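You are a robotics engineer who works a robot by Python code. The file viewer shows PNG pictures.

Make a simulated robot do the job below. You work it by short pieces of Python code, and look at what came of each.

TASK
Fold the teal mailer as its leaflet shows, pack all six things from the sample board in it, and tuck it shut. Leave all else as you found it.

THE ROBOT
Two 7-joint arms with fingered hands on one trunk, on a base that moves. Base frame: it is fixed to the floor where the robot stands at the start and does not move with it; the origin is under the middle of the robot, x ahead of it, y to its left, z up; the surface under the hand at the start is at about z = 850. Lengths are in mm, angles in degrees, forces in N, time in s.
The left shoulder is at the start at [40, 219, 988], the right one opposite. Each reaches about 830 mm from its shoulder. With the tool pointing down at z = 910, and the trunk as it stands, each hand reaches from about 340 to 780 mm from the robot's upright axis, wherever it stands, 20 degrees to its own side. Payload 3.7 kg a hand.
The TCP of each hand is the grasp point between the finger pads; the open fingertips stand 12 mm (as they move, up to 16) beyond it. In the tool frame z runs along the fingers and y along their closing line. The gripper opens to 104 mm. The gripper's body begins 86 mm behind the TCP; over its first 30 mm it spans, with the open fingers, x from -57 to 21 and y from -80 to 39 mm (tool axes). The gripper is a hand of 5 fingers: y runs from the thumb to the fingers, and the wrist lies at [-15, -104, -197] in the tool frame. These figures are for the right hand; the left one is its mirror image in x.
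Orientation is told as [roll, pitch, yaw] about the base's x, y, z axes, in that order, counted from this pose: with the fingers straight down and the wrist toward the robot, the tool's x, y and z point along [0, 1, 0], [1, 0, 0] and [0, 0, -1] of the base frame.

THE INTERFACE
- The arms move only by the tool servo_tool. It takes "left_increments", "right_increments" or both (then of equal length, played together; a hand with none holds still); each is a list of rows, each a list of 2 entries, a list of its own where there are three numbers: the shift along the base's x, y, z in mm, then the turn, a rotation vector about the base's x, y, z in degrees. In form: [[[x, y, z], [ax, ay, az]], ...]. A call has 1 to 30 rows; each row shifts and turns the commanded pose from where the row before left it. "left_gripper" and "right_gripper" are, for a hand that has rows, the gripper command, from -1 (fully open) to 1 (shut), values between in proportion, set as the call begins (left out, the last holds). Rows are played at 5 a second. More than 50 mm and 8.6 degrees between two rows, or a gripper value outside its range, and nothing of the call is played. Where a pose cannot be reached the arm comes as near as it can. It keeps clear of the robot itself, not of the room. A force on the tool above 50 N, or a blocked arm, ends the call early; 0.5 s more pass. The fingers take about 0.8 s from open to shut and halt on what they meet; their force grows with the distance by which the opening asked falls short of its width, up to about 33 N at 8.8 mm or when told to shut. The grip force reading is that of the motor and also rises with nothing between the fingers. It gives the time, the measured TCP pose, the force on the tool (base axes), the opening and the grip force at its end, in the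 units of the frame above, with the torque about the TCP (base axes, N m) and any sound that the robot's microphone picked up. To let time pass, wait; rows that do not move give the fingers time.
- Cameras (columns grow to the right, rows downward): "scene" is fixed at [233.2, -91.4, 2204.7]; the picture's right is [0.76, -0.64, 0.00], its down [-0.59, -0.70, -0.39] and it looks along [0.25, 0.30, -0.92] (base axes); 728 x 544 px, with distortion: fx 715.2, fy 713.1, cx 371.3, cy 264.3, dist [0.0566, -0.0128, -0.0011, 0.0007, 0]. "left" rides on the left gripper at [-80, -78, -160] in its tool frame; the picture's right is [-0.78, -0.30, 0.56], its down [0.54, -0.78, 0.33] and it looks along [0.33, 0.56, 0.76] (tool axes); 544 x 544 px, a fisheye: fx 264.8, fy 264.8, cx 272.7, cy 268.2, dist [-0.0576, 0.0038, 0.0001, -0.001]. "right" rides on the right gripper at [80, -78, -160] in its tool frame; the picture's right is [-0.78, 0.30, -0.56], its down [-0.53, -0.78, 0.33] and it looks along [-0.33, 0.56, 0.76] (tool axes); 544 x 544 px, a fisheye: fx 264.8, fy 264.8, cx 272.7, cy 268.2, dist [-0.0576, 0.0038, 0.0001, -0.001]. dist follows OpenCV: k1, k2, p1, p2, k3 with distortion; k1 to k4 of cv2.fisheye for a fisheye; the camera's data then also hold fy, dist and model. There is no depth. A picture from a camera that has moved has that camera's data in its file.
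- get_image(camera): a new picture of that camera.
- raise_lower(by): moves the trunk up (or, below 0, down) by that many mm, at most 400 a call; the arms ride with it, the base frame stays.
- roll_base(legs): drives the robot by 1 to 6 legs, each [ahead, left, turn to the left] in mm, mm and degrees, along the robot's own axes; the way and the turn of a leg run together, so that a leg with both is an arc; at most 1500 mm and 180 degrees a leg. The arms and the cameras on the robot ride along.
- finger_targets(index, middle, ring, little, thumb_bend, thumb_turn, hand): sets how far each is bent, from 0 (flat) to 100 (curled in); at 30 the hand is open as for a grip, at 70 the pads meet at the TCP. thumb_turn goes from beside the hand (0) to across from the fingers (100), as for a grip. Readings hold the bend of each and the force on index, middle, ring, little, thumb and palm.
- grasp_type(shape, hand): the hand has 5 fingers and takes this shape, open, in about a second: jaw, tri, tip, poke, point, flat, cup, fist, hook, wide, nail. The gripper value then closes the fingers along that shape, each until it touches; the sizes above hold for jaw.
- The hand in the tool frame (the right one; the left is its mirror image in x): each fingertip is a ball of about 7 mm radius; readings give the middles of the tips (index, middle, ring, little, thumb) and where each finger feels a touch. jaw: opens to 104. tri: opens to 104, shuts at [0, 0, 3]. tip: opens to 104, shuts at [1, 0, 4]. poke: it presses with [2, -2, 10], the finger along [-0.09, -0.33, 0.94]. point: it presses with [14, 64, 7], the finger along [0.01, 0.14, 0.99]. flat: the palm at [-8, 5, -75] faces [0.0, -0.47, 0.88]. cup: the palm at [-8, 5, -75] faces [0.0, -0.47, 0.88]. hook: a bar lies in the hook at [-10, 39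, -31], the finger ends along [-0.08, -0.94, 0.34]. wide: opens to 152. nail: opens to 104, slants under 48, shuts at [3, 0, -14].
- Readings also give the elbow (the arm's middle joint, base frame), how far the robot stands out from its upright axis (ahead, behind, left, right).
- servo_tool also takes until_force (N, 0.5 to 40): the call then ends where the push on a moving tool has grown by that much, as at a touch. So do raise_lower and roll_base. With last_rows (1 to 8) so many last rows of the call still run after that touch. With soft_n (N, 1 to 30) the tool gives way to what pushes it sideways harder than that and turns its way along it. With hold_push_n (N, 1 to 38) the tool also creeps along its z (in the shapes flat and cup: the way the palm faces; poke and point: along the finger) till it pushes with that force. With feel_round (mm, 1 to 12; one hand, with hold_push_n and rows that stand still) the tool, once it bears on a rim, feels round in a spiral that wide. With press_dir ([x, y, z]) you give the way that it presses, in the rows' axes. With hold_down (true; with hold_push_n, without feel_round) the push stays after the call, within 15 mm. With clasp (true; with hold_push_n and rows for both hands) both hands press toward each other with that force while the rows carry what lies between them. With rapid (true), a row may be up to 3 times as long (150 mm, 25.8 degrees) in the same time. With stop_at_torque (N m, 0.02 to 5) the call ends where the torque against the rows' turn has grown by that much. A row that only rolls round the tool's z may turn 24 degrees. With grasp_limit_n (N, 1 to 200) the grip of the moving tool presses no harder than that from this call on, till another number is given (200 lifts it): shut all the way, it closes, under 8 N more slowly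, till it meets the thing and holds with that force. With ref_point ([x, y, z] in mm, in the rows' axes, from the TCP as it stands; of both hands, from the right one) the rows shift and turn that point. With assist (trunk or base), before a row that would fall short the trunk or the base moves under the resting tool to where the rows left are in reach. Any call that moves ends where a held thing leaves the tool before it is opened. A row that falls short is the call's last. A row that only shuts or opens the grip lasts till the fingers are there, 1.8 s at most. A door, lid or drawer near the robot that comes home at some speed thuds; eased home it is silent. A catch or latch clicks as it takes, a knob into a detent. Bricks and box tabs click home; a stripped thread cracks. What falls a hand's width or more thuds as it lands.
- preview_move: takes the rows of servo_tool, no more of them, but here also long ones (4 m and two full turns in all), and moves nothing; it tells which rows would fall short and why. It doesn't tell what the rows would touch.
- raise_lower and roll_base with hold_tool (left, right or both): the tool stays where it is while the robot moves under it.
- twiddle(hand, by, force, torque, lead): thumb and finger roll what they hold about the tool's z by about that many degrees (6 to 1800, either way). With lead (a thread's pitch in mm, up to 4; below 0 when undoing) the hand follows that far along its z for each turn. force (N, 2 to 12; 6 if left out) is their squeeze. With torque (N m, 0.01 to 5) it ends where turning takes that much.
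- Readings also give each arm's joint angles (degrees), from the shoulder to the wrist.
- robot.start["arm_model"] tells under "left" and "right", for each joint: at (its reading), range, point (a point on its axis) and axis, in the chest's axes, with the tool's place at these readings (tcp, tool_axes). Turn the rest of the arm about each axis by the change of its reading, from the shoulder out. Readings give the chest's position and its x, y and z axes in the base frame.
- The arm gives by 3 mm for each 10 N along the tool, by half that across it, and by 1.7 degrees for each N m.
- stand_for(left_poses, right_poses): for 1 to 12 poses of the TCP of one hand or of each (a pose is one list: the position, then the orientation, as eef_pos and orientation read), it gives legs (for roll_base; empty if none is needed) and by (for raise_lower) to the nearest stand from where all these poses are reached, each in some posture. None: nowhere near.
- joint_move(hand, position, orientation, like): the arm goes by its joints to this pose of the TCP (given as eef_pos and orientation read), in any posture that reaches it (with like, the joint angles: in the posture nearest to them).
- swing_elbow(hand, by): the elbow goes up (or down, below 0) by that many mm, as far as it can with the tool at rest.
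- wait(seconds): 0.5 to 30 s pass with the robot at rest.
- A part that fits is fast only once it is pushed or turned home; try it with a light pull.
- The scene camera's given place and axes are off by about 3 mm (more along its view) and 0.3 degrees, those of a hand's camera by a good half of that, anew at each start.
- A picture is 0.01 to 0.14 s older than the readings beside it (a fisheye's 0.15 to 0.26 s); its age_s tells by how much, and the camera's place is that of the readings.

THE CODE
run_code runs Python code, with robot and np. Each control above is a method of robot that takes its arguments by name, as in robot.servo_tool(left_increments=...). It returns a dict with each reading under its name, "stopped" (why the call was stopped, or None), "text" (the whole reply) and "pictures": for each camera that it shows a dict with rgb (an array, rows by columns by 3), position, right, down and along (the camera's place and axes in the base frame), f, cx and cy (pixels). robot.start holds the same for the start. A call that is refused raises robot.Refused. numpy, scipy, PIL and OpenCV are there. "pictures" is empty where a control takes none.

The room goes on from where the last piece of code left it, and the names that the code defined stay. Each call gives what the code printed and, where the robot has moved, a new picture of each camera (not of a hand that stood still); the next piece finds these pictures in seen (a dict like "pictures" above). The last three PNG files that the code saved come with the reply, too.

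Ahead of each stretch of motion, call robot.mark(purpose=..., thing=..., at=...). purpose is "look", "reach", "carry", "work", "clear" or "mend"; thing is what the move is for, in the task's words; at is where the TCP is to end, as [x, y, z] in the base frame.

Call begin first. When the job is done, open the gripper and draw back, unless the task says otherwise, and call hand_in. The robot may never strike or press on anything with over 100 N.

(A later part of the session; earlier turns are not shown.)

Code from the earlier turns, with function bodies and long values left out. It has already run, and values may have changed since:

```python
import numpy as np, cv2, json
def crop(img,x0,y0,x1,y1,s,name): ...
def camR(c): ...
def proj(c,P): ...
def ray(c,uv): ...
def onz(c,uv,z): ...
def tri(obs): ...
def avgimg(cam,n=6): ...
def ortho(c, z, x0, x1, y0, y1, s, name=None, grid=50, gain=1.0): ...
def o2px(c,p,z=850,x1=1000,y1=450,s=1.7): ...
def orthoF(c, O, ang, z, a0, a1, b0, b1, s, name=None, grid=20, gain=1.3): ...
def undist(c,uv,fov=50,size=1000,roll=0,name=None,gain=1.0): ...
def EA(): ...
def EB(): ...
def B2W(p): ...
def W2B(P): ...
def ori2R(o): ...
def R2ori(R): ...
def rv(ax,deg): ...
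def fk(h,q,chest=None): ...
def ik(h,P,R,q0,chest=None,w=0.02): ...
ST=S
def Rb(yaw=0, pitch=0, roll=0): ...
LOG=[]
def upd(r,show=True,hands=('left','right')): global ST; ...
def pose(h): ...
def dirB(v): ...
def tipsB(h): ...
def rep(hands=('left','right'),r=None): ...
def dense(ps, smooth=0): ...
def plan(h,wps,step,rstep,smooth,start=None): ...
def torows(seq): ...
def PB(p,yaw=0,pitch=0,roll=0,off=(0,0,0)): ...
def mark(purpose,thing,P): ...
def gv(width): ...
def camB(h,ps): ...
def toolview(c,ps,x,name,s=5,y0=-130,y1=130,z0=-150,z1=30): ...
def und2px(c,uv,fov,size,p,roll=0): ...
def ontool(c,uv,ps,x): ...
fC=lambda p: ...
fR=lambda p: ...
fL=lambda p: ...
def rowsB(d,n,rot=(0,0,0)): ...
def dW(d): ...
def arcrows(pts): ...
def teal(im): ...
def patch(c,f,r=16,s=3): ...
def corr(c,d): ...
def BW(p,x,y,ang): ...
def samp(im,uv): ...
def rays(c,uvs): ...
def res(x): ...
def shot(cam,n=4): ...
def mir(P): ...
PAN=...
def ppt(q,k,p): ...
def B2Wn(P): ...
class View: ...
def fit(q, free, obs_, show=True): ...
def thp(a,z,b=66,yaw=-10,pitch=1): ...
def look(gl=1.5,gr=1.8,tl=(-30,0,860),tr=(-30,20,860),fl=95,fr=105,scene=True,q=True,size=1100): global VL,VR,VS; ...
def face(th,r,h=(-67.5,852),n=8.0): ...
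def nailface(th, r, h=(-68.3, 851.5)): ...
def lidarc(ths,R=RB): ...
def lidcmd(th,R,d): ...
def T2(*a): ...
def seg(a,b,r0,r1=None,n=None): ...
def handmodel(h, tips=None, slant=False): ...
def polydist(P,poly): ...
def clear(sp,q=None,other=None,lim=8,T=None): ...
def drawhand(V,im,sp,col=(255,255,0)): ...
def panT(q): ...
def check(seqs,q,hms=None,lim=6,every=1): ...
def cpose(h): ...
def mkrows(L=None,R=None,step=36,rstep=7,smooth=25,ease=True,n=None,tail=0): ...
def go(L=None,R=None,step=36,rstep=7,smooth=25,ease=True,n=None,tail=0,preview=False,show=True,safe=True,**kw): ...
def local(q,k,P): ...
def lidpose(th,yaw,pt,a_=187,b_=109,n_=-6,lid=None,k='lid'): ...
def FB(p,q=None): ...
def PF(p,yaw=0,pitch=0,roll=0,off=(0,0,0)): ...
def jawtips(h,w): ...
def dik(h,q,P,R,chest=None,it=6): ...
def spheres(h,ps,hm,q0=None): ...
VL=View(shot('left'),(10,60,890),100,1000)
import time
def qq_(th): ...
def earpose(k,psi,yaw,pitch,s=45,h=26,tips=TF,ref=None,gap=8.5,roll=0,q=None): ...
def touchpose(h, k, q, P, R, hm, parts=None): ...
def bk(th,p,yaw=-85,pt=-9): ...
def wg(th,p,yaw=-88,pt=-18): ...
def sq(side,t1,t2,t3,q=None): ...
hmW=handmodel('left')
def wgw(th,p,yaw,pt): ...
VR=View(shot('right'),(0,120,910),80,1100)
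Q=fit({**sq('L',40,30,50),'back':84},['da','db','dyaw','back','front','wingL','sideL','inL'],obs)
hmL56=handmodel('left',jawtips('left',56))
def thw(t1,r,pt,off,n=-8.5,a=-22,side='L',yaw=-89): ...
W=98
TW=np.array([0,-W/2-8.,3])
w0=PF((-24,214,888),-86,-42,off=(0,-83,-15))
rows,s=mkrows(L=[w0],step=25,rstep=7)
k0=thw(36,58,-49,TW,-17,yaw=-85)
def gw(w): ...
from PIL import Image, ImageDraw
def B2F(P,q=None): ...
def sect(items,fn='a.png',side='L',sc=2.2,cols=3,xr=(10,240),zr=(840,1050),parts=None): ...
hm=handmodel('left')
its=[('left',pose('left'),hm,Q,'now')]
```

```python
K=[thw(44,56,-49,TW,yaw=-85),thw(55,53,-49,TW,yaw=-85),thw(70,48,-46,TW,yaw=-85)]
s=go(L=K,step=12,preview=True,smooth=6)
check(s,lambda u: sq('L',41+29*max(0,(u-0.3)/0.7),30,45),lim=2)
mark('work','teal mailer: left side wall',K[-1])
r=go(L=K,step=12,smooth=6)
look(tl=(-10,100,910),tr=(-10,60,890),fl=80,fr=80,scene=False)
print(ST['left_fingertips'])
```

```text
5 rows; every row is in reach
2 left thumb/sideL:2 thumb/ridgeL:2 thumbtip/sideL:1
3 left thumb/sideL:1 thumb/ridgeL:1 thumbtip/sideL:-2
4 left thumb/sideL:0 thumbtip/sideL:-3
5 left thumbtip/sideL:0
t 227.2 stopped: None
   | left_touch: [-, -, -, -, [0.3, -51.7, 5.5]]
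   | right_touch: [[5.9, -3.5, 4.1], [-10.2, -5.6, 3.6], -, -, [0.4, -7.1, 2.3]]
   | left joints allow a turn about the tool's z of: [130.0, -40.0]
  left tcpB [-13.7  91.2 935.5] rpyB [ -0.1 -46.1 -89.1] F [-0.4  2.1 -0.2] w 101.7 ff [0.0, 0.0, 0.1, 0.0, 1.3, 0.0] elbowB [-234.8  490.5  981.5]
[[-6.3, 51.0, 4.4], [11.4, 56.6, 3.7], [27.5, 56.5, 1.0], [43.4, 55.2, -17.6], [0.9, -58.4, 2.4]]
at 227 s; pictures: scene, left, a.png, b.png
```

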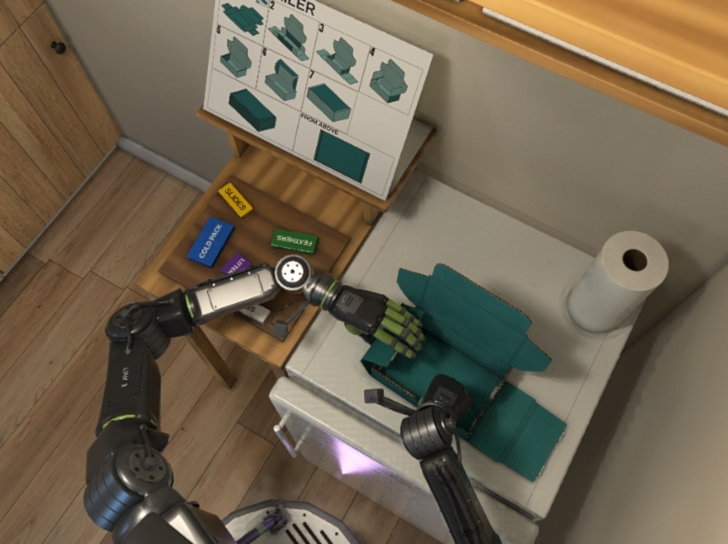

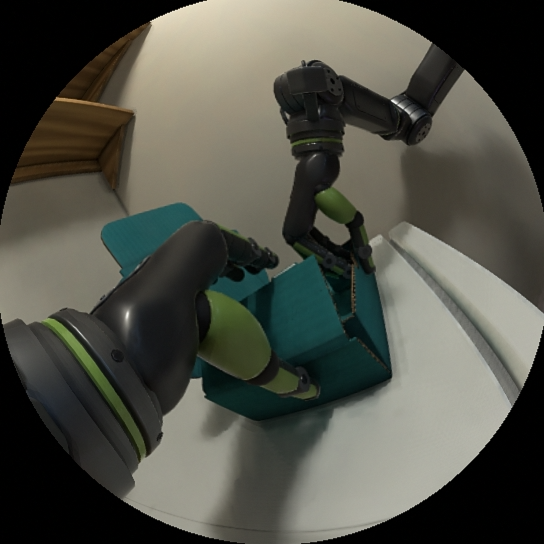

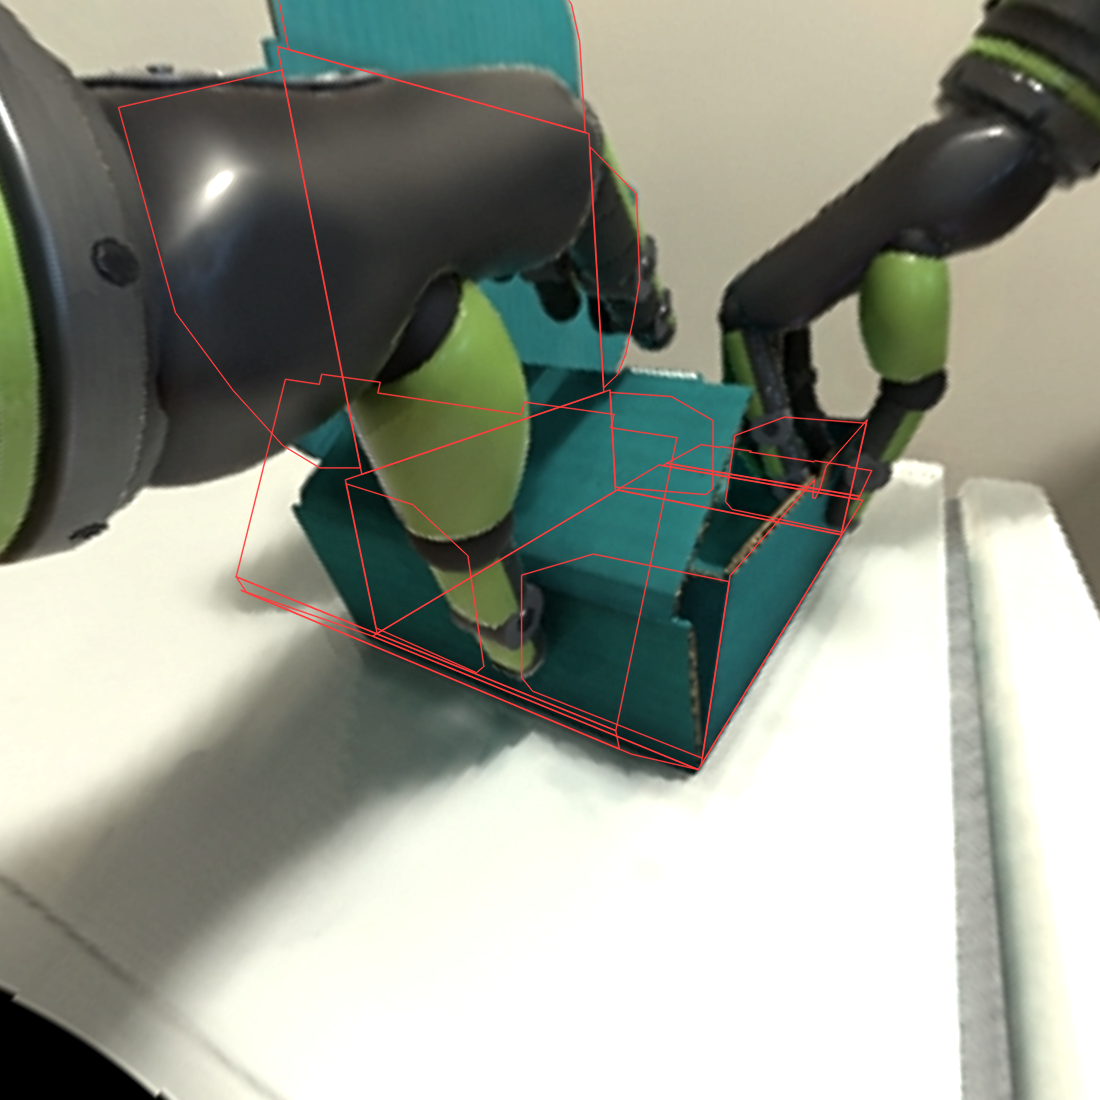

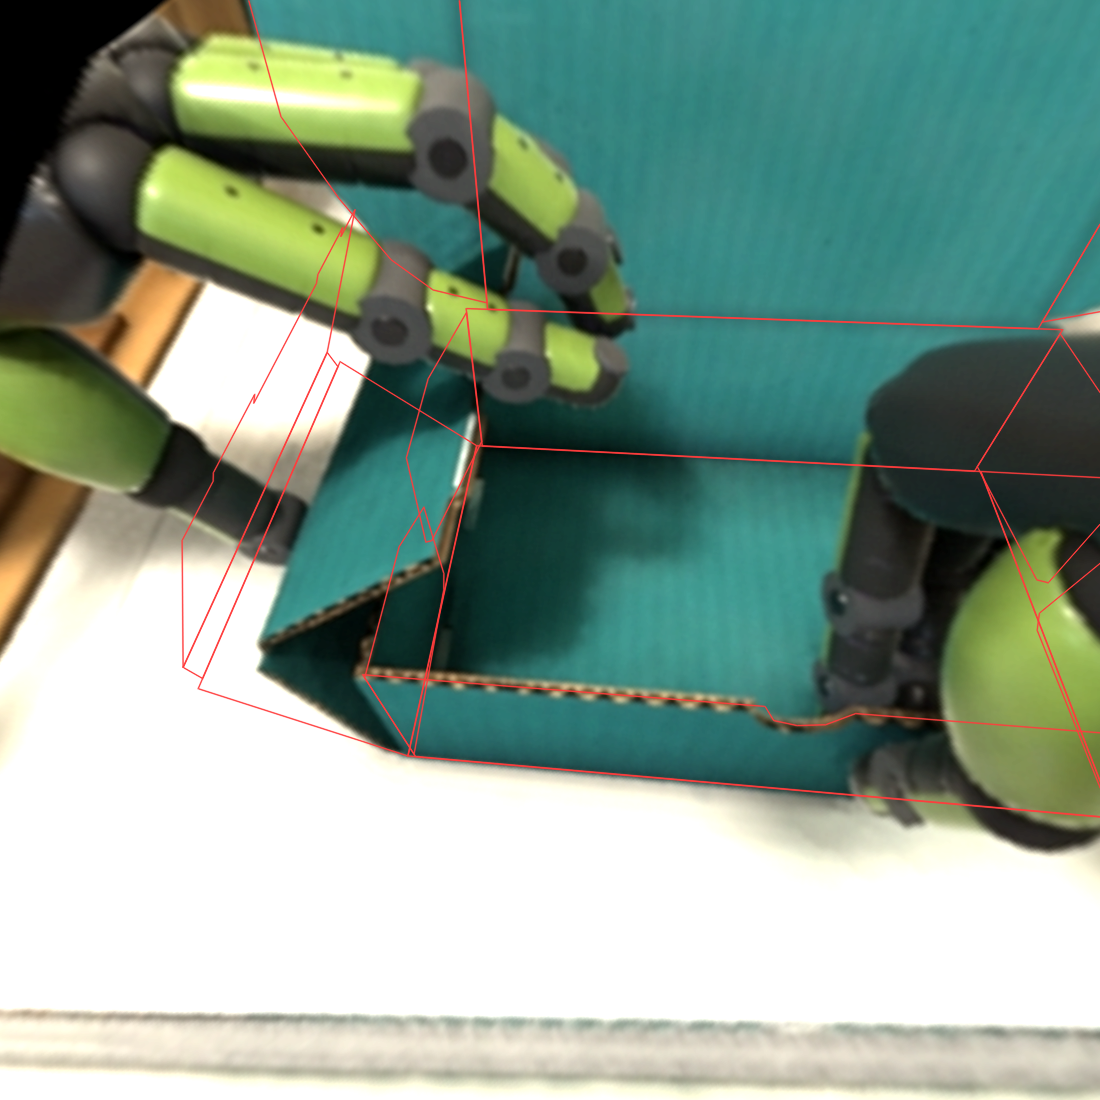

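```python
Q=fit(Q,['sideL','ridgeL','inL'],[(VR,(262,667),'sideL',(-69,172)),(VR,(262,647),'inL',(-66,179)),(VR,(437,565),'inL',(-63.5,241.5)),(VL,(690,620),'sideL',(-69,172)),(VL,(752,388),'inL',(-63.5,241.5))])
print(B2F(tipsB('left')))
print({k:hmL56[k][-1] for k in hmL56 if 'tip' in k})
def widetips(w):
    t=np.array([hmL56[k+'tip'][-1][:3] for k in ['index','middle','ring','little','thumb']]); t=t.copy(); t[:4,1]+=(w-56)/2; t[4,1]-=(w-56)/2; return t
hm52=handmodel('left',widetips(52)); T52=widetips(52)[4]
def thp(b,z,p,off,a=-22,yaw=-85): return PF((a,b,z),yaw,p,off=off)
its=[('left',pose('left'),handmodel('left'),Q,'now'),('left',pose('left'),hm52,sq('L',88,30,45),'closed')]
for b,z,p,q in [(116,902,-42,(89,30,45)),(116,903,-25,(89,35,48)),(116,902,-8,(89,50,55)),(118,898,8,(88,65,62))]:
    its.append(('left',thp(b,z,p,T52),hm52,sq('L',*q),f'{b} {z} {p}'))
sect(its)
```

```text
{'sideL': np.float64(70.0), 'ridgeL': np.float64(14.5), 'inL': np.float64(58.4)} res [ 1.7  0.7  0.3 -2.4  3.1 -2.4  0.2  1.9  1.7  1.7]
[[-21.1  57.2 969.2]
 [ -3.1  55.4 973.7]
 [ 12.7  58.9 975.5]
 [ 27.3  74.6 987.4]
 [-21.  134.8 891.8]]
{'indextip': array([-6. , 35.3,  4. ,  7. ]), 'middletip': array([11.5, 35.8,  4.3,  7. ]), 'ringtip': array([27.5, 35.8,  0. ,  7. ]), 'littletip': array([ 43. ,  36.3, -13. ,   7. ]), 'thumbtip': array([ -0.3, -36.3,   3.3,   7. ])}
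at 227 s; pictures: a.png
```

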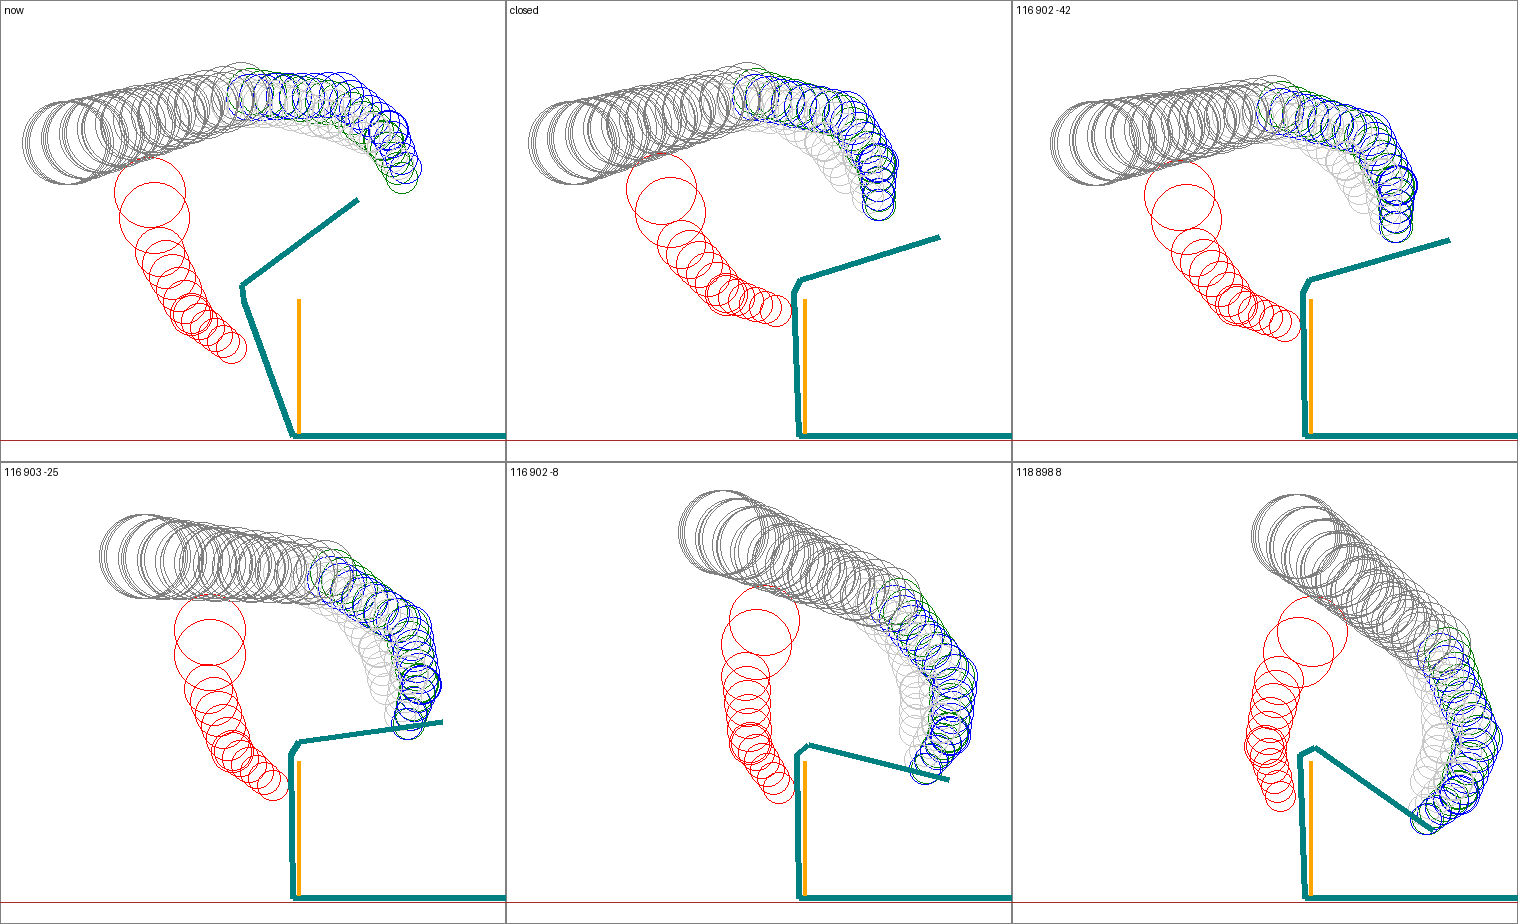

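```python
hm44=handmodel('left',widetips(44)); T44=widetips(44)[4]
K=[thp(116,903,-42,T44),thp(116,903,-25,T44),thp(116,902,-8,T44),thp(117,899,5,T44)]
s=go(L=K,step=12,preview=True,smooth=6)
check(s,lambda u: sq('L',89,30+35*u,45+20*u),hms={'left':hm44},lim=2)
mark('work','teal mailer: left inner wall',K[-1])
r=go(L=K,step=12,smooth=6,left_gripper=gw(44),until_force=12)
look(tl=(-10,80,900),tr=(-10,60,890),fl=80,fr=80,scene=False,q=False)
print(ST['left_fingertips'],B2F(tipsB('left')))
```

```text
9 rows; every row is in reach
1 left thumbtip/efL:1 thumbtip/sideL:-1
2 left thumbtip/sideL:0
3 left thumbtip/sideL:0
4 left indextip/inL:2 middletip/inL:2 thumbtip/sideL:0
5 left indextip/inL:1 middletip/inL:0 thumbtip/sideL:0
6 left indextip/inL:-1 middletip/inL:-1 ringtip/inL:2 thumbtip/sideL:1
7 left indextip/inL:-2 middletip/inL:-3 ringtip/inL:0 thumbtip/sideL:1
8 left indextip/inL:-4 middletip/inL:-5 ringtip/inL:-2 thumbtip/sideL:1
9 left indextip/inL:-2 middletip/inL:-3 ringtip/inL:0 thumbtip/sideL:1
t 229.5 stopped: None
   | left_touch: [-, -, -, [47.3, 28.1, -43.9], [-0.9, -39.6, -11.7]]
   | right_touch: [[5.0, -2.7, 4.8], [-10.9, -4.9, 2.1], -, -, [-0.9, -7.5, 1.8]]
   | left joints allow a turn about the tool's z of: [140.0, -110.0]
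  left tcpB [-18.1  78.1 901. ] rpyB [  0.2   5.2 -89.7] F [-0.8  1.8  1.8] w 59.2 ff [0.1, 0.0, 0.1, 6.0, 7.2, 0.0] elbowB [-151.3  413.7 1062.1]
[[-6.4, 18.4, 1.5], [11.0, 18.0, 2.9], [27.3, 18.8, 1.2], [41.7, 26.1, -11.3], [-0.7, -45.4, 5.0]] [[-26.7  64.1 897.8]
 [ -9.4  66.1 896.5]
 [  7.   66.4 898.2]
 [ 21.9  59.2 910. ]
 [-26.2 128.2 900.1]]
at 231 s; pictures: scene, left, a.png, b.png
```

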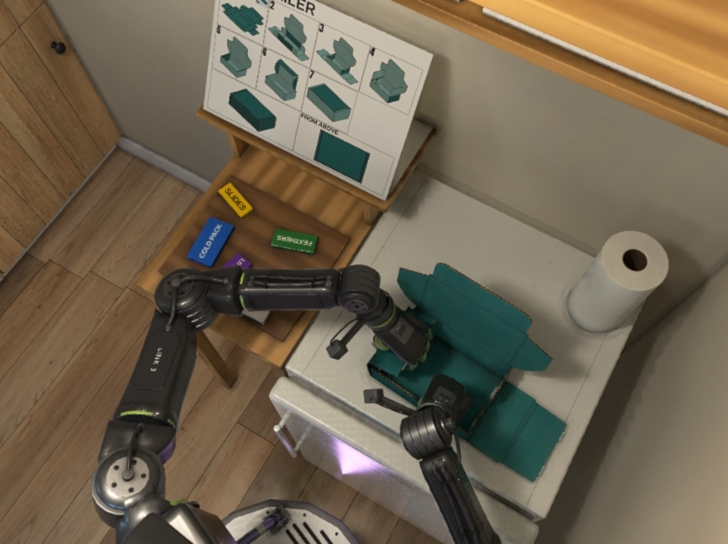

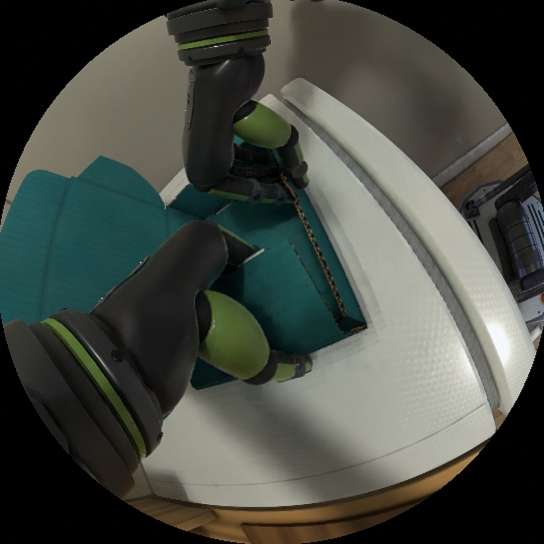

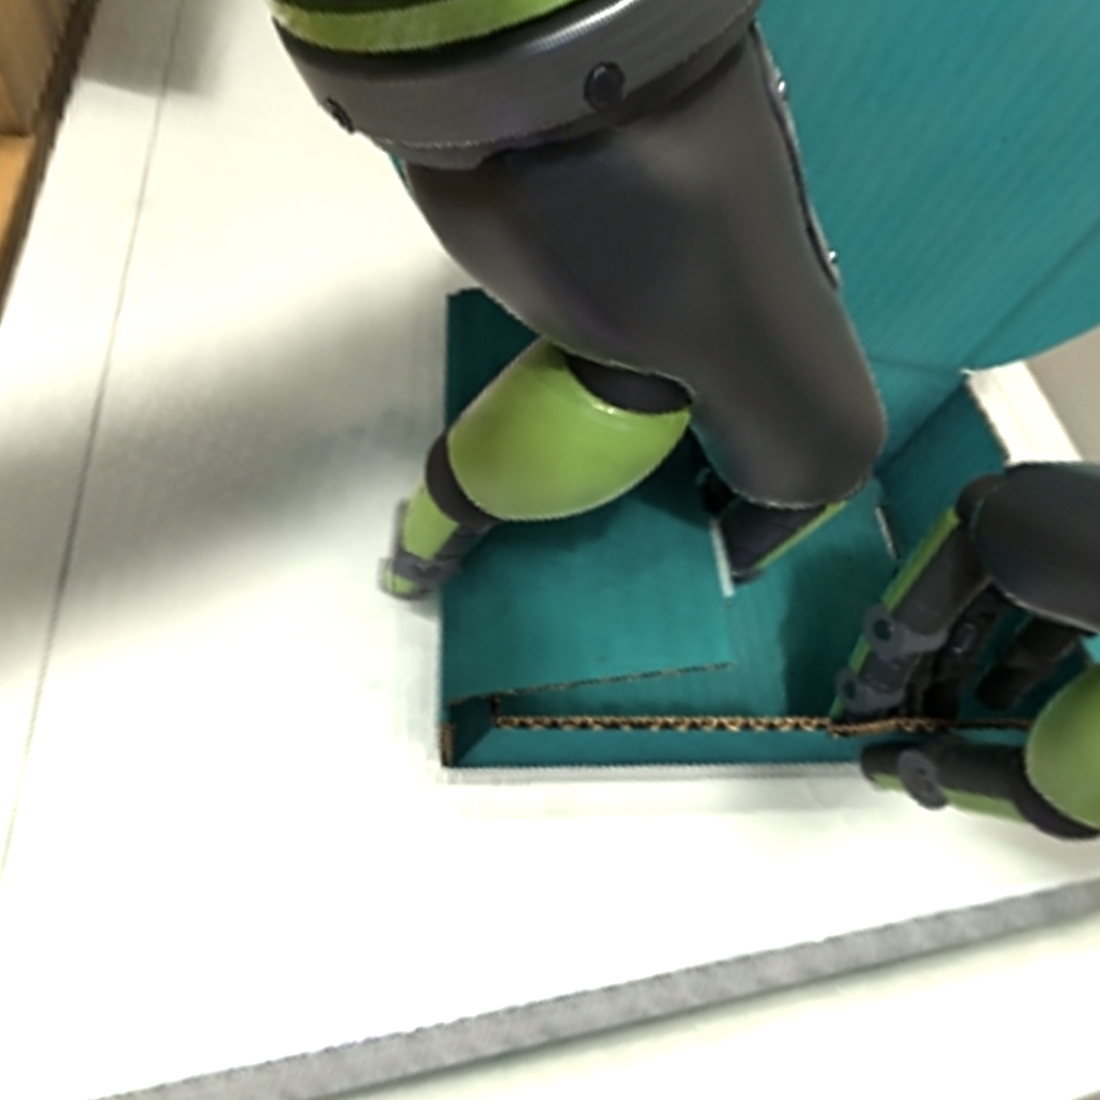

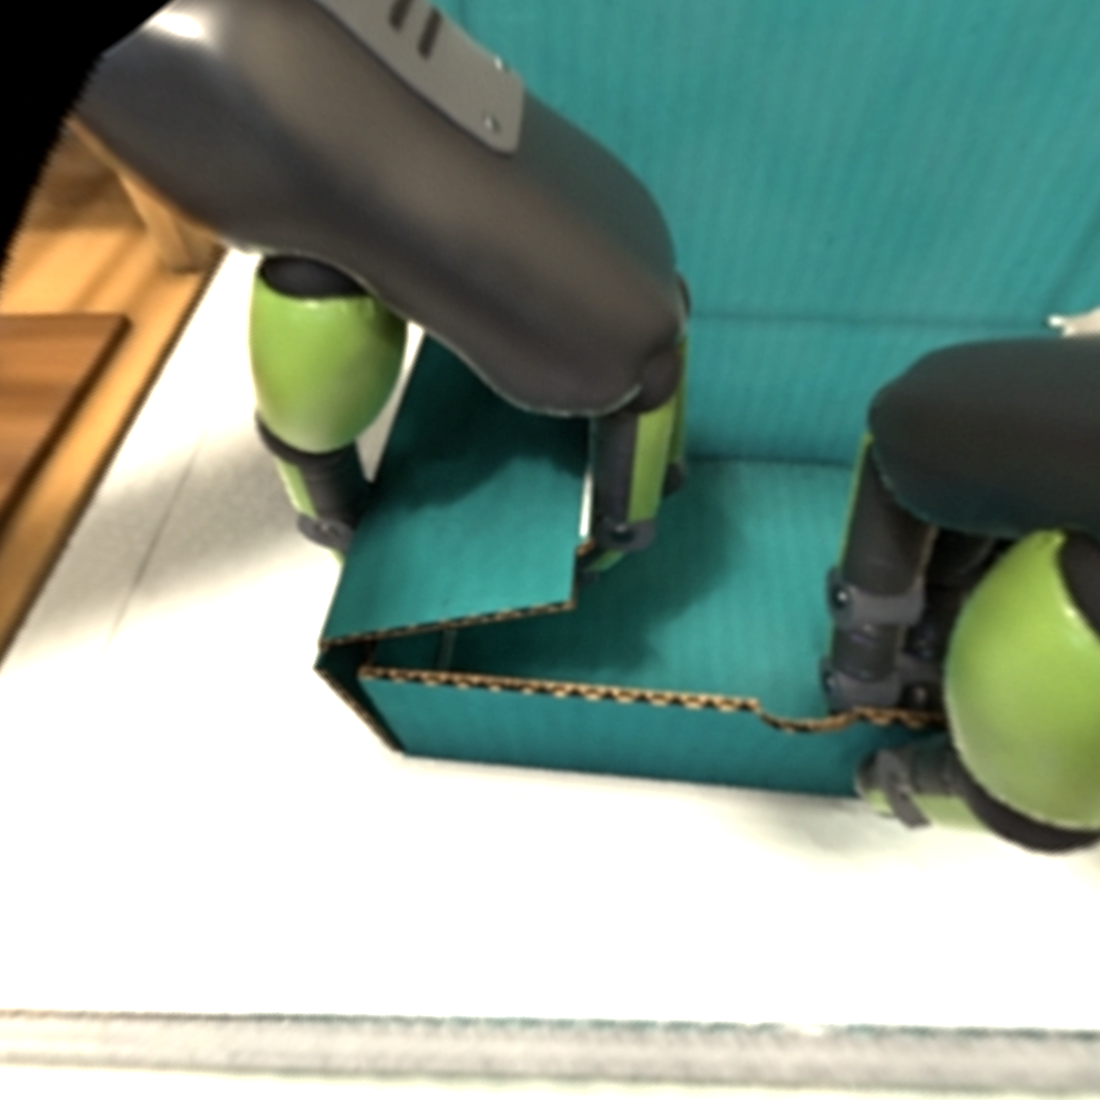

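```python
print({k:v for k,v in ST.items() if k.startswith('left') and ('bend' in k or 'finger' in k)})
Q=fit(Q,['sideL','ridgeL','inL','da','db','dyaw','front'],[(VR,(317,667),'sideL',(-69,172)),(VR,(322,645),'inL',(-66,179)),(VR,(573,606),'inL',(-63.5,241.5)),(VL,(732,664),'inL',(-63.5,241.5)),(VL,(448,765),'sideL',(-69,172)),(VR,(362,675),'front',(-133.3,104)),(VL,(497,722),'front',(-133.3,104)),(VR,(402,752),'floor',(-69,106.5)),(VR,(757,705),'front',(-133.3,10))])
VR.img('b.png',Q,gain=1.8); VL.img('a.png',Q,gain=1.5)
for l in LOG[-60:]:
    if 'left_finger bends' in l or any('bend' in k for k in l):
        k=[k for k in l if 'bend' in k and k.startswith('left')]
        if k: print(l['time'],l[k[0]],l['left_fingertips'][1],l['left_fingertips'][4])
```

```text
{'left_bend': [63.0, 63.0, 61.0, 57.0, 36.0, 99.0], 'left_finger forces': [0.1, 0.0, 0.1, 6.0, 7.2, 0.0], 'left_fingertips': [[-6.4, 18.4, 1.5], [11.0, 18.0, 2.9], [27.3, 18.8, 1.2], [41.7, 26.1, -11.3], [-0.7, -45.4, 5.0]]}
{'sideL': np.float64(82.1), 'ridgeL': np.float64(35.2), 'inL': np.float64(44.2), 'da': np.float64(-1.7), 'db': np.float64(-2.4), 'dyaw': np.float64(-2.5), 'front': np.float64(90.3)} res [ -4.4   0.4  -3.5   0.7  -1.6   0.4   0.1  -4.2 -12.8   3.3  -2.5  -1.    0.8  -2.8  -2.5   3.6   2.   -2.5]
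62.4 [1.0, 0.0, 0.0, 0.0, 70.0, 0.0] [9.4, 106.1, -18.5] [-40.0, 57.0, -46.5]
65.5 [0.0, 0.0, 0.0, 0.0, 70.0, 0.0] [9.4, 106.1, -18.5] [-40.0, 57.0, -46.5]
67.6 [0.0, 0.0, 0.0, 0.0, 70.0, 0.0] [9.4, 106.1, -18.5] [-40.0, 57.0, -46.5]
68.9 [0.0, 0.0, 0.0, 0.0, 70.0, 0.0] [9.4, 106.1, -18.5] [-40.0, 57.0, -46.5]
70.8 [0.0, 0.0, 0.0, 0.0, 70.0, 0.0] [9.4, 106.1, -18.5] [-40.0, 57.0, -46.5]
72.4 [0.0, 0.0, 0.0, 0.0, 70.0, 0.0] [11.5, 105.4, -19.1] [-40.0, 57.0, -46.5]
72.9 [0.0, 0.0, 0.0, 0.0, 70.0, 0.0] [10.4, 106.0, -19.5] [-40.0, 57.0, -46.5]
74.6 [0.0, 1.0, 0.0, 0.0, 70.0, 0.0] [11.1, 105.7, -18.7] [-40.0, 57.0, -46.5]
76.5 [0.0, 0.0, 0.0, 0.0, 70.0, 0.0] [10.4, 104.6, -16.5] [-40.0, 57.0, -46.5]
78.0 [2.0, 1.0, 0.0, 0.0, 70.0, 0.0] [10.7, 101.6, -15.2] [-40.0, 57.0, -46.5]
79.2 [0.0, 0.0, 0.0, 0.0, 70.0, 0.0] [11.2, 104.3, -15.4] [-40.0, 57.0, -46.5]
82.2 [0.0, 0.0, 0.0, 0.0, 70.0, 0.0] [12.0, 105.9, -19.6] [-40.0, 57.0, -46.5]
84.6 [0.0, 0.0, 0.0, 0.0, 70.0, 0.0] [12.0, 105.9, -19.6] [-40.0, 57.0, -46.5]
87.1 [0.0, 0.0, 0.0, 0.0, 70.0, 0.0] [12.0, 105.9, -19.6] [-40.0, 57.0, -46.5]
88.4 [0.0, 0.0, 0.0, 0.0, 70.0, 0.0] [12.0, 105.9, -19.6] [-40.0, 57.0, -46.5]
90.0 [0.0, 0.0, 0.0, 0.0, 70.0, 0.0] [12.0, 105.9, -19.6] [-40.0, 57.0, -46.5]
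92.2 [1.0, 0.0, 0.0, 0.0, 70.0, 0.0] [12.0, 105.9, -19.6] [-40.0, 57.0, -46.5]
93.9 [3.0, 0.0, 0.0, 0.0, 70.0, 0.0] [12.0, 105.9, -19.6] [-40.0, 57.0, -46.5]
97.2 [0.0, 0.0, 0.0, 0.0, 32.0, 0.0] [12.0, 105.9, -19.6] [-41.5, 57.4, -47.8]
99.6 [0.0, 0.0, 0.0, 0.0, 70.0, 0.0] [12.0, 105.9, -19.6] [-42.0, 56.1, -47.0]
101.5 [8.0, 0.0, 0.0, 0.0, 32.0, 0.0] [12.0, 105.9, -19.6] [-41.9, 56.9, -47.5]
104.0 [0.0, 0.0, 0.0, 0.0, 70.0, 0.0] [10.9, 106.6, -19.1] [-41.9, 56.9, -47.5]
105.7 [0.0, 0.0, 0.0, 0.0, 70.0, 0.0] [10.9, 106.6, -19.1] [-41.2, 55.6, -47.3]
108.0 [0.0, 0.0, 0.0, 0.0, 70.0, 0.0] [12.3, 107.9, -22.2] [-41.2, 55.6, -47.3]
112.5 [0.0, 0.0, 0.0, 0.0, 70.0, 0.0] [11.5, 105.7, -18.7] [-41.2, 55.6, -47.3]
118.1 [0.0, 0.0, 0.0, 0.0, 70.0, 0.0] [11.6, 108.9, -23.7] [-41.2, 55.6, -47.3]
120.5 [0.0, 0.0, 0.0, 0.0, 70.0, 0.0] [10.8, 105.7, -19.9] [-41.2, 55.6, -47.3]
121.4 [29.0, 29.0, 27.0, 27.0, 33.0, 92.0] [10.7, 60.3, 3.2] [-7.9, -52.3, 4.4]
125.6 [30.0, 30.0, 30.0, 31.0, 37.0, 97.0] [10.9, 58.2, 3.5] [-1.4, -56.6, 1.8]
134.9 [41.0, 41.0, 41.0, 43.0, 42.0, 99.0] [10.8, 45.3, 3.9] [0.1, -45.6, 2.4]
136.4 [41.0, 42.0, 41.0, 43.0, 41.0, 99.0] [10.7, 44.6, 2.9] [-0.3, -47.2, 3.3]
138.5 [42.0, 43.0, 41.0, 41.0, 39.0, 98.0] [10.5, 42.9, 2.7] [-1.3, -48.0, 3.1]
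146.8 [42.0, 42.0, 41.0, 41.0, 42.0, 99.0] [11.0, 44.1, 3.0] [0.1, -46.7, 2.8]
157.3 [42.0, 42.0, 41.0, 41.0, 42.0, 99.0] [11.0, 44.1, 3.0] [0.1, -46.8, 2.6]
159.8 [42.0, 41.0, 41.0, 41.0, 42.0, 99.0] [11.0, 44.1, 3.0] [0.1, -46.8, 2.6]
167.5 [42.0, 42.0, 41.0, 41.0, 42.0, 99.0] [11.0, 44.1, 3.0] [0.1, -46.8, 2.6]
177.4 [42.0, 42.0, 41.0, 41.0, 42.0, 99.0] [11.0, 44.1, 3.0] [0.1, -46.8, 2.6]
181.9 [42.0, 42.0, 41.0, 41.0, 42.0, 99.0] [11.0, 44.1, 3.0] [0.1, -46.8, 2.6]
183.1 [42.0, 41.0, 41.0, 41.0, 42.0, 99.0] [10.7, 45.3, 3.0] [0.1, -46.8, 2.6]
185.3 [41.0, 41.0, 41.0, 41.0, 42.0, 99.0] [11.5, 45.5, 4.1] [0.2, -46.1, 3.3]
186.2 [5.0, 4.0, 3.0, 5.0, 33.0, 12.0] [10.4, 101.3, -14.8] [-45.5, 53.9, -46.4]
188.7 [0.0, 0.0, 0.0, 0.0, 70.0, 0.0] [11.3, 105.8, -18.6] [-41.1, 56.7, -47.2]
191.7 [1.0, 0.0, 0.0, 0.0, 70.0, 0.0] [11.3, 105.8, -18.6] [-41.1, 56.7, -47.2]
194.3 [1.0, 0.0, 0.0, 0.0, 70.0, 0.0] [11.3, 105.8, -18.6] [-41.1, 56.7, -47.2]
196.4 [1.0, 1.0, 0.0, 0.0, 70.0, 0.0] [11.3, 105.8, -18.6] [-41.1, 56.7, -47.2]
197.9 [1.0, 0.0, 0.0, 0.0, 70.0, 0.0] [10.2, 105.8, -18.4] [-41.1, 56.7, -47.2]
199.1 [1.0, 0.0, 0.0, 0.0, 70.0, 0.0] [10.5, 104.8, -17.8] [-41.1, 56.7, -47.2]
202.7 [0.0, 0.0, 0.0, 0.0, 70.0, 0.0] [10.6, 108.0, -23.7] [-41.1, 56.7, -47.2]
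203.6 [14.0, 14.0, 12.0, 0.0, 2.0, 77.0] [11.2, 86.6, -12.9] [-12.7, -75.5, -9.1]
204.6 [14.0, 16.0, 13.0, 0.0, 0.0, 100.0] [11.9, 83.0, -12.9] [-0.3, -82.8, -14.9]
208.3 [14.0, 15.0, 13.0, 0.0, 0.0, 100.0] [11.9, 84.4, -14.2] [-0.3, -82.8, -14.9]
210.9 [15.0, 16.0, 13.0, 0.0, 0.0, 100.0] [11.0, 81.8, -13.4] [-0.3, -82.8, -14.9]
213.8 [14.0, 16.0, 13.0, 0.0, 0.0, 100.0] [11.0, 81.8, -13.4] [-0.3, -82.8, -14.9]
216.9 [14.0, 16.0, 13.0, 0.0, 0.0, 100.0] [11.0, 81.8, -13.4] [-0.3, -82.8, -14.9]
219.4 [15.0, 16.0, 13.0, 0.0, 0.0, 100.0] [11.0, 81.8, -13.4] [-0.3, -82.8, -14.9]
222.6 [15.0, 16.0, 13.0, 0.0, 0.0, 100.0] [11.0, 81.8, -13.4] [-0.3, -82.8, -14.9]
224.1 [15.0, 16.0, 13.0, 0.0, 0.0, 100.0] [11.0, 81.8, -13.4] [-0.3, -82.8, -14.9]
225.7 [34.0, 33.0, 32.0, 33.0, 35.0, 97.0] [11.4, 56.6, 3.7] [0.3, -56.0, 1.8]
227.2 [34.0, 33.0, 32.0, 33.0, 31.0, 97.0] [11.4, 56.6, 3.7] [0.9, -58.4, 2.4]
229.5 [63.0, 63.0, 61.0, 57.0, 36.0, 99.0] [11.0, 18.0, 2.9] [-0.7, -45.4, 5.0]
at 231 s; pictures: b.png, a.png
```

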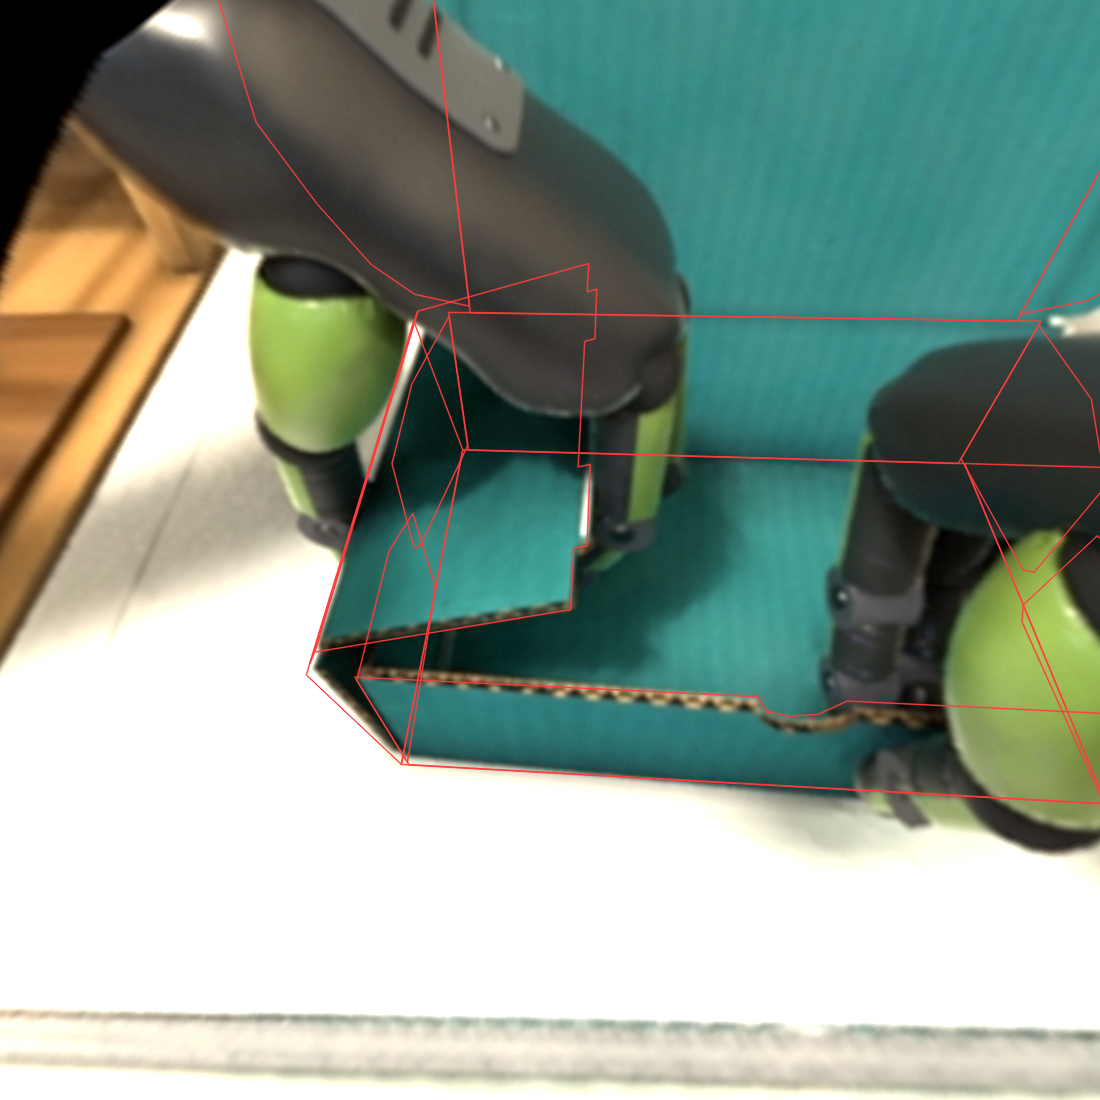

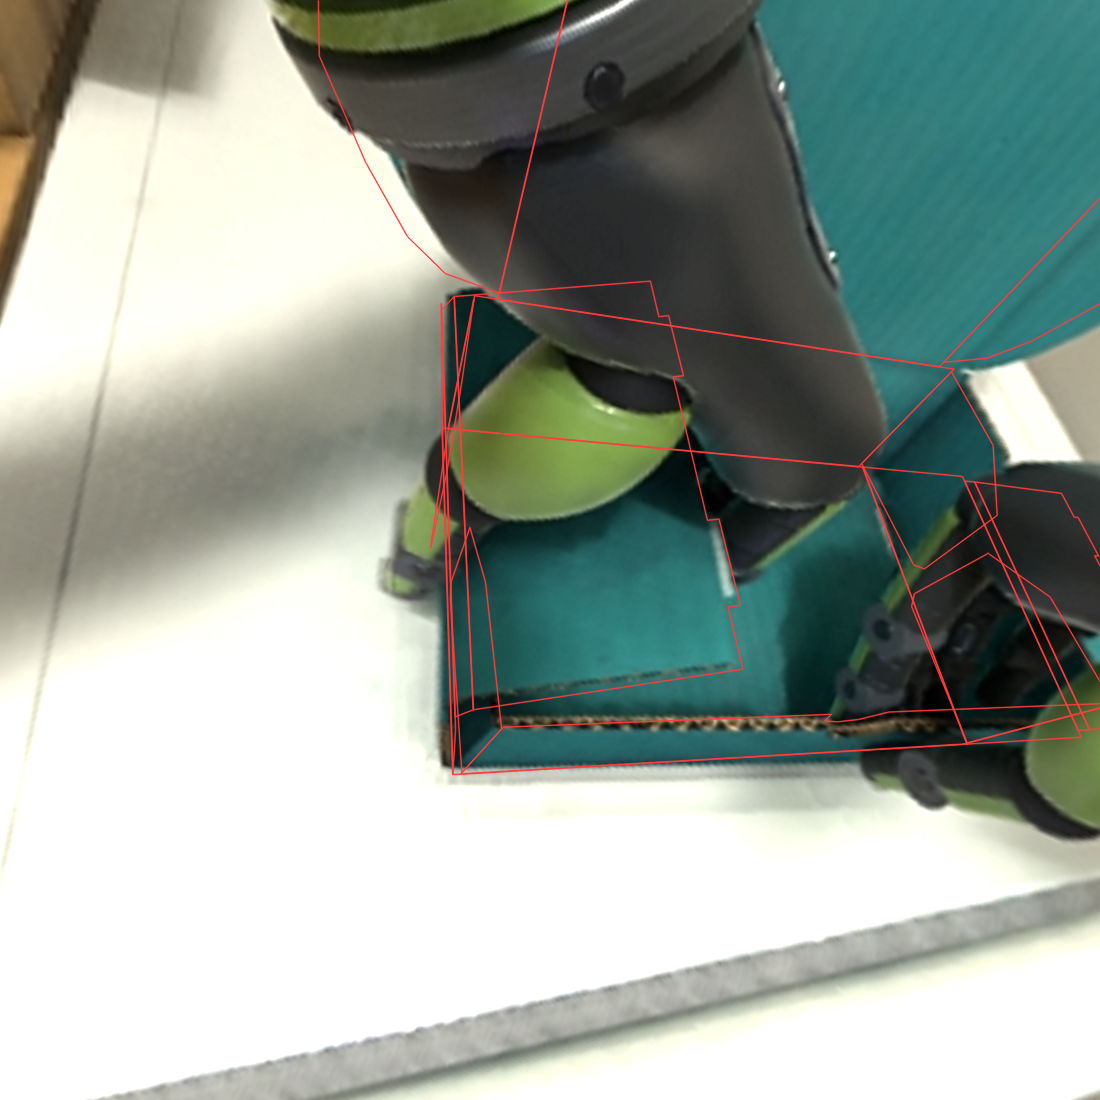

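```python
Q.update(da=-2.8,db=-6.1,dyaw=-4.4,front=89)
Q=fit(Q,['sideL','ridgeL','inL'],[(VR,(317,667),'sideL',(-69,172)),(VR,(322,645),'inL',(-66,179)),(VR,(573,606),'inL',(-63.5,241.5)),(VL,(732,664),'inL',(-63.5,241.5)),(VL,(448,765),'sideL',(-69,172))])
TH=np.array([-0.3,-45.5,4.])
def ftips(y,th=TH,m=1): return np.array([[-6.3,y,3],[11,y,3.5],[27.3,y+0.5,0.5],[42,y+3,-13],th])*[m,1,1]
hmO=handmodel('left',ftips(58)); hmC=handmodel('left',ftips(13))
its=[('left',pose('left'),handmodel('left'),Q,'now'),('left',pose('left'),hmO,Q,'open')]
its+=[('left',thp(123,901,-15,TH),hmO,sq('L',82,35,45),'back'),('left',thp(116,903,-35,TH),hmO,sq('L',89,35,45),'back'),('left',thp(116,903,-35,TH),hmC,sq('L',89,35,45),'closed')]
for b,z,p,q in [(115,903,-15,(90,50,52)),(115,901,0,(90,65,60)),(118,893,10,(90,80,65)),(135,888,10,(90,86,80))]:
    its.append(('left',thp(b,z,p,TH),hmC,sq('L',*q),f'{b} {z} {p}'))
sect(its)
```

```text
{'sideL': np.float64(80.3), 'ridgeL': np.float64(41.0), 'inL': np.float64(40.7)} res [ -1.7  -2.8  -0.3  -1.7  -0.9   0.5  -0.3  -3.1 -16.6   6.1]
at 231 s; pictures: a.png
```

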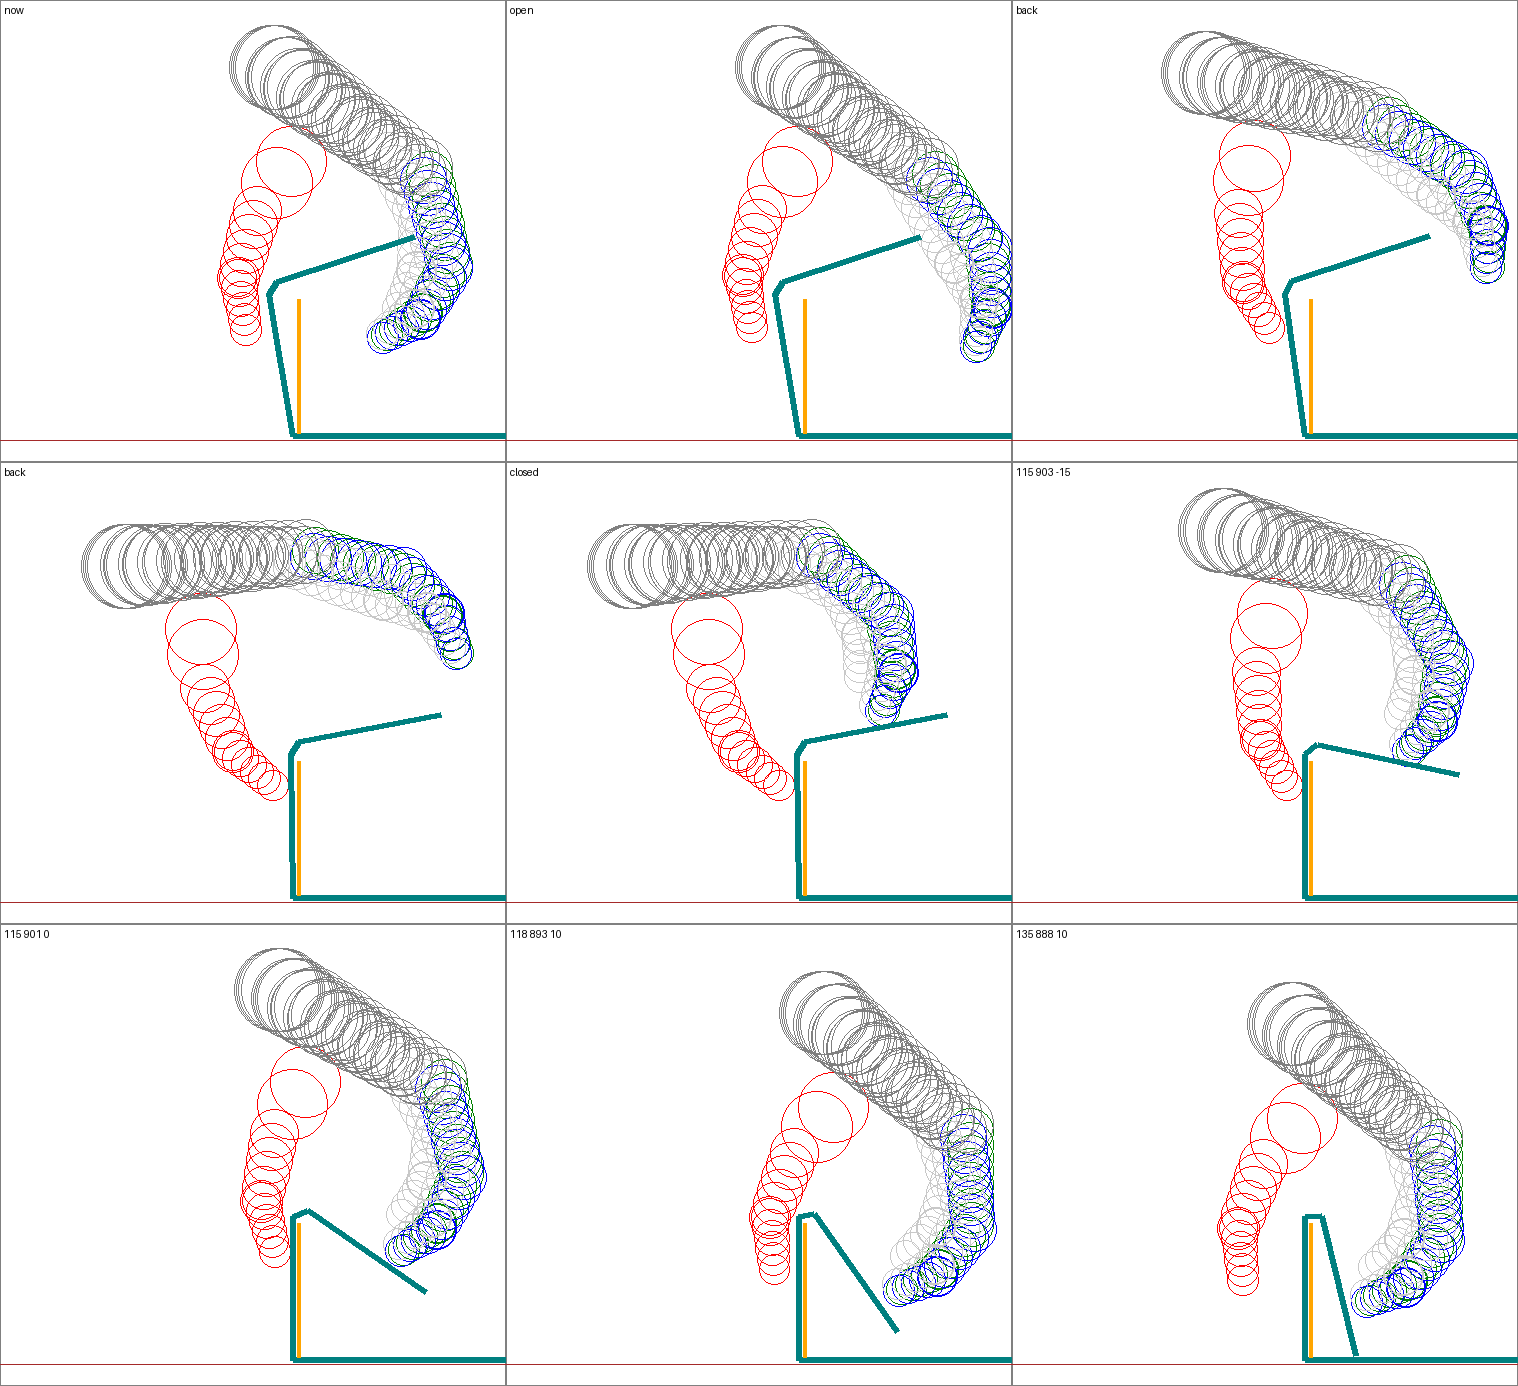

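```python
K=[thp(123,901,-14,TH),thp(115.5,903,-35,TH)]
mark('mend','teal mailer: left inner wall',K[-1])
upd(robot.finger_targets(hand='left',index=34,middle=34,ring=34,little=34),hands=['left'])
print(ST['left_fingertips'],ST['left_bend'])
TH2=np.array(ST['left_fingertips'][4]); 
K=[thp(122,901,-14,TH2),thp(115.5,903,-35,TH2)]
r=go(L=K,step=14,smooth=6)
print(ST['left_fingertips'],B2F(tipsB('left')))
look(tl=(-10,80,900),tr=(-10,60,890),fl=80,fr=80,scene=False,q=False)
```

```text
t 231.8 stopped: None
   | left_mean force: [-0.55, 1.13, -0.09]
   | left_touch: [-, -, -, [46.9, 26.0, -53.1], [-1.4, -37.3, -8.1]]
   | right_mean force: [-0.24, -1.27, 9.71]
   | right_touch: [[11.0, -5.0, 4.0], [-8.5, -7.1, 1.3], -, -, [0.1, -9.3, 2.2]]
  left tcpB [-17.3  79.3 900. ] rpyB [  0.    5.  -89.5] F [-0.1  0.9 -0.3] w 81.5 ff [0.0, 0.0, 0.0, 0.3, 1.6, 0.0] elbowB [-152.4  416.3 1062. ]
[[-5.2, 56.3, 2.0], [11.0, 53.6, 4.0], [26.4, 55.4, 1.0], [45.8, 54.1, -17.3], [-0.5, -41.9, 3.0]] [34.0, 34.0, 34.0, 33.0, 43.0, 99.0]
t 232.8 stopped: stopped in row 2 (left hand): the held thing left the tool; the commanded pose is now the measured one
   | left_touch: [-, -, -, -, [-1.0, -36.6, -5.4]]
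   | right_touch: [[8.5, -4.9, 4.2], [-8.6, -7.2, 2.1], -, -, [0.5, -8.8, 2.0]]
   | left joints allow a turn about the tool's z of: [140.0, -110.0]
   | stopped in row 2 (left hand): the held thing left the tool; the commanded pose is now the measured one
  left tcpB [-16.8  78.  900.1] rpyB [ -0.2   3.5 -89.4] F [-0.2  1.6  0. ] w 81.4 ff [0.0, 0.1, 0.1, 0.0, 1.4, 0.0] elbowB [-155.6  419.  1059.6]
[[-5.2, 56.3, 2.0], [11.0, 53.6, 4.0], [26.4, 55.4, 1.0], [43.4, 52.0, -17.3], [-0.5, -41.9, 3.0]] [[-20.7  26.4 894.7]
 [ -4.9  30.6 892.8]
 [ 10.7  30.  895.6]
 [ 27.5  33.8 914. ]
 [-24.6 124.5 899.7]]
at 233 s; pictures: scene, left, a.png, b.png
```

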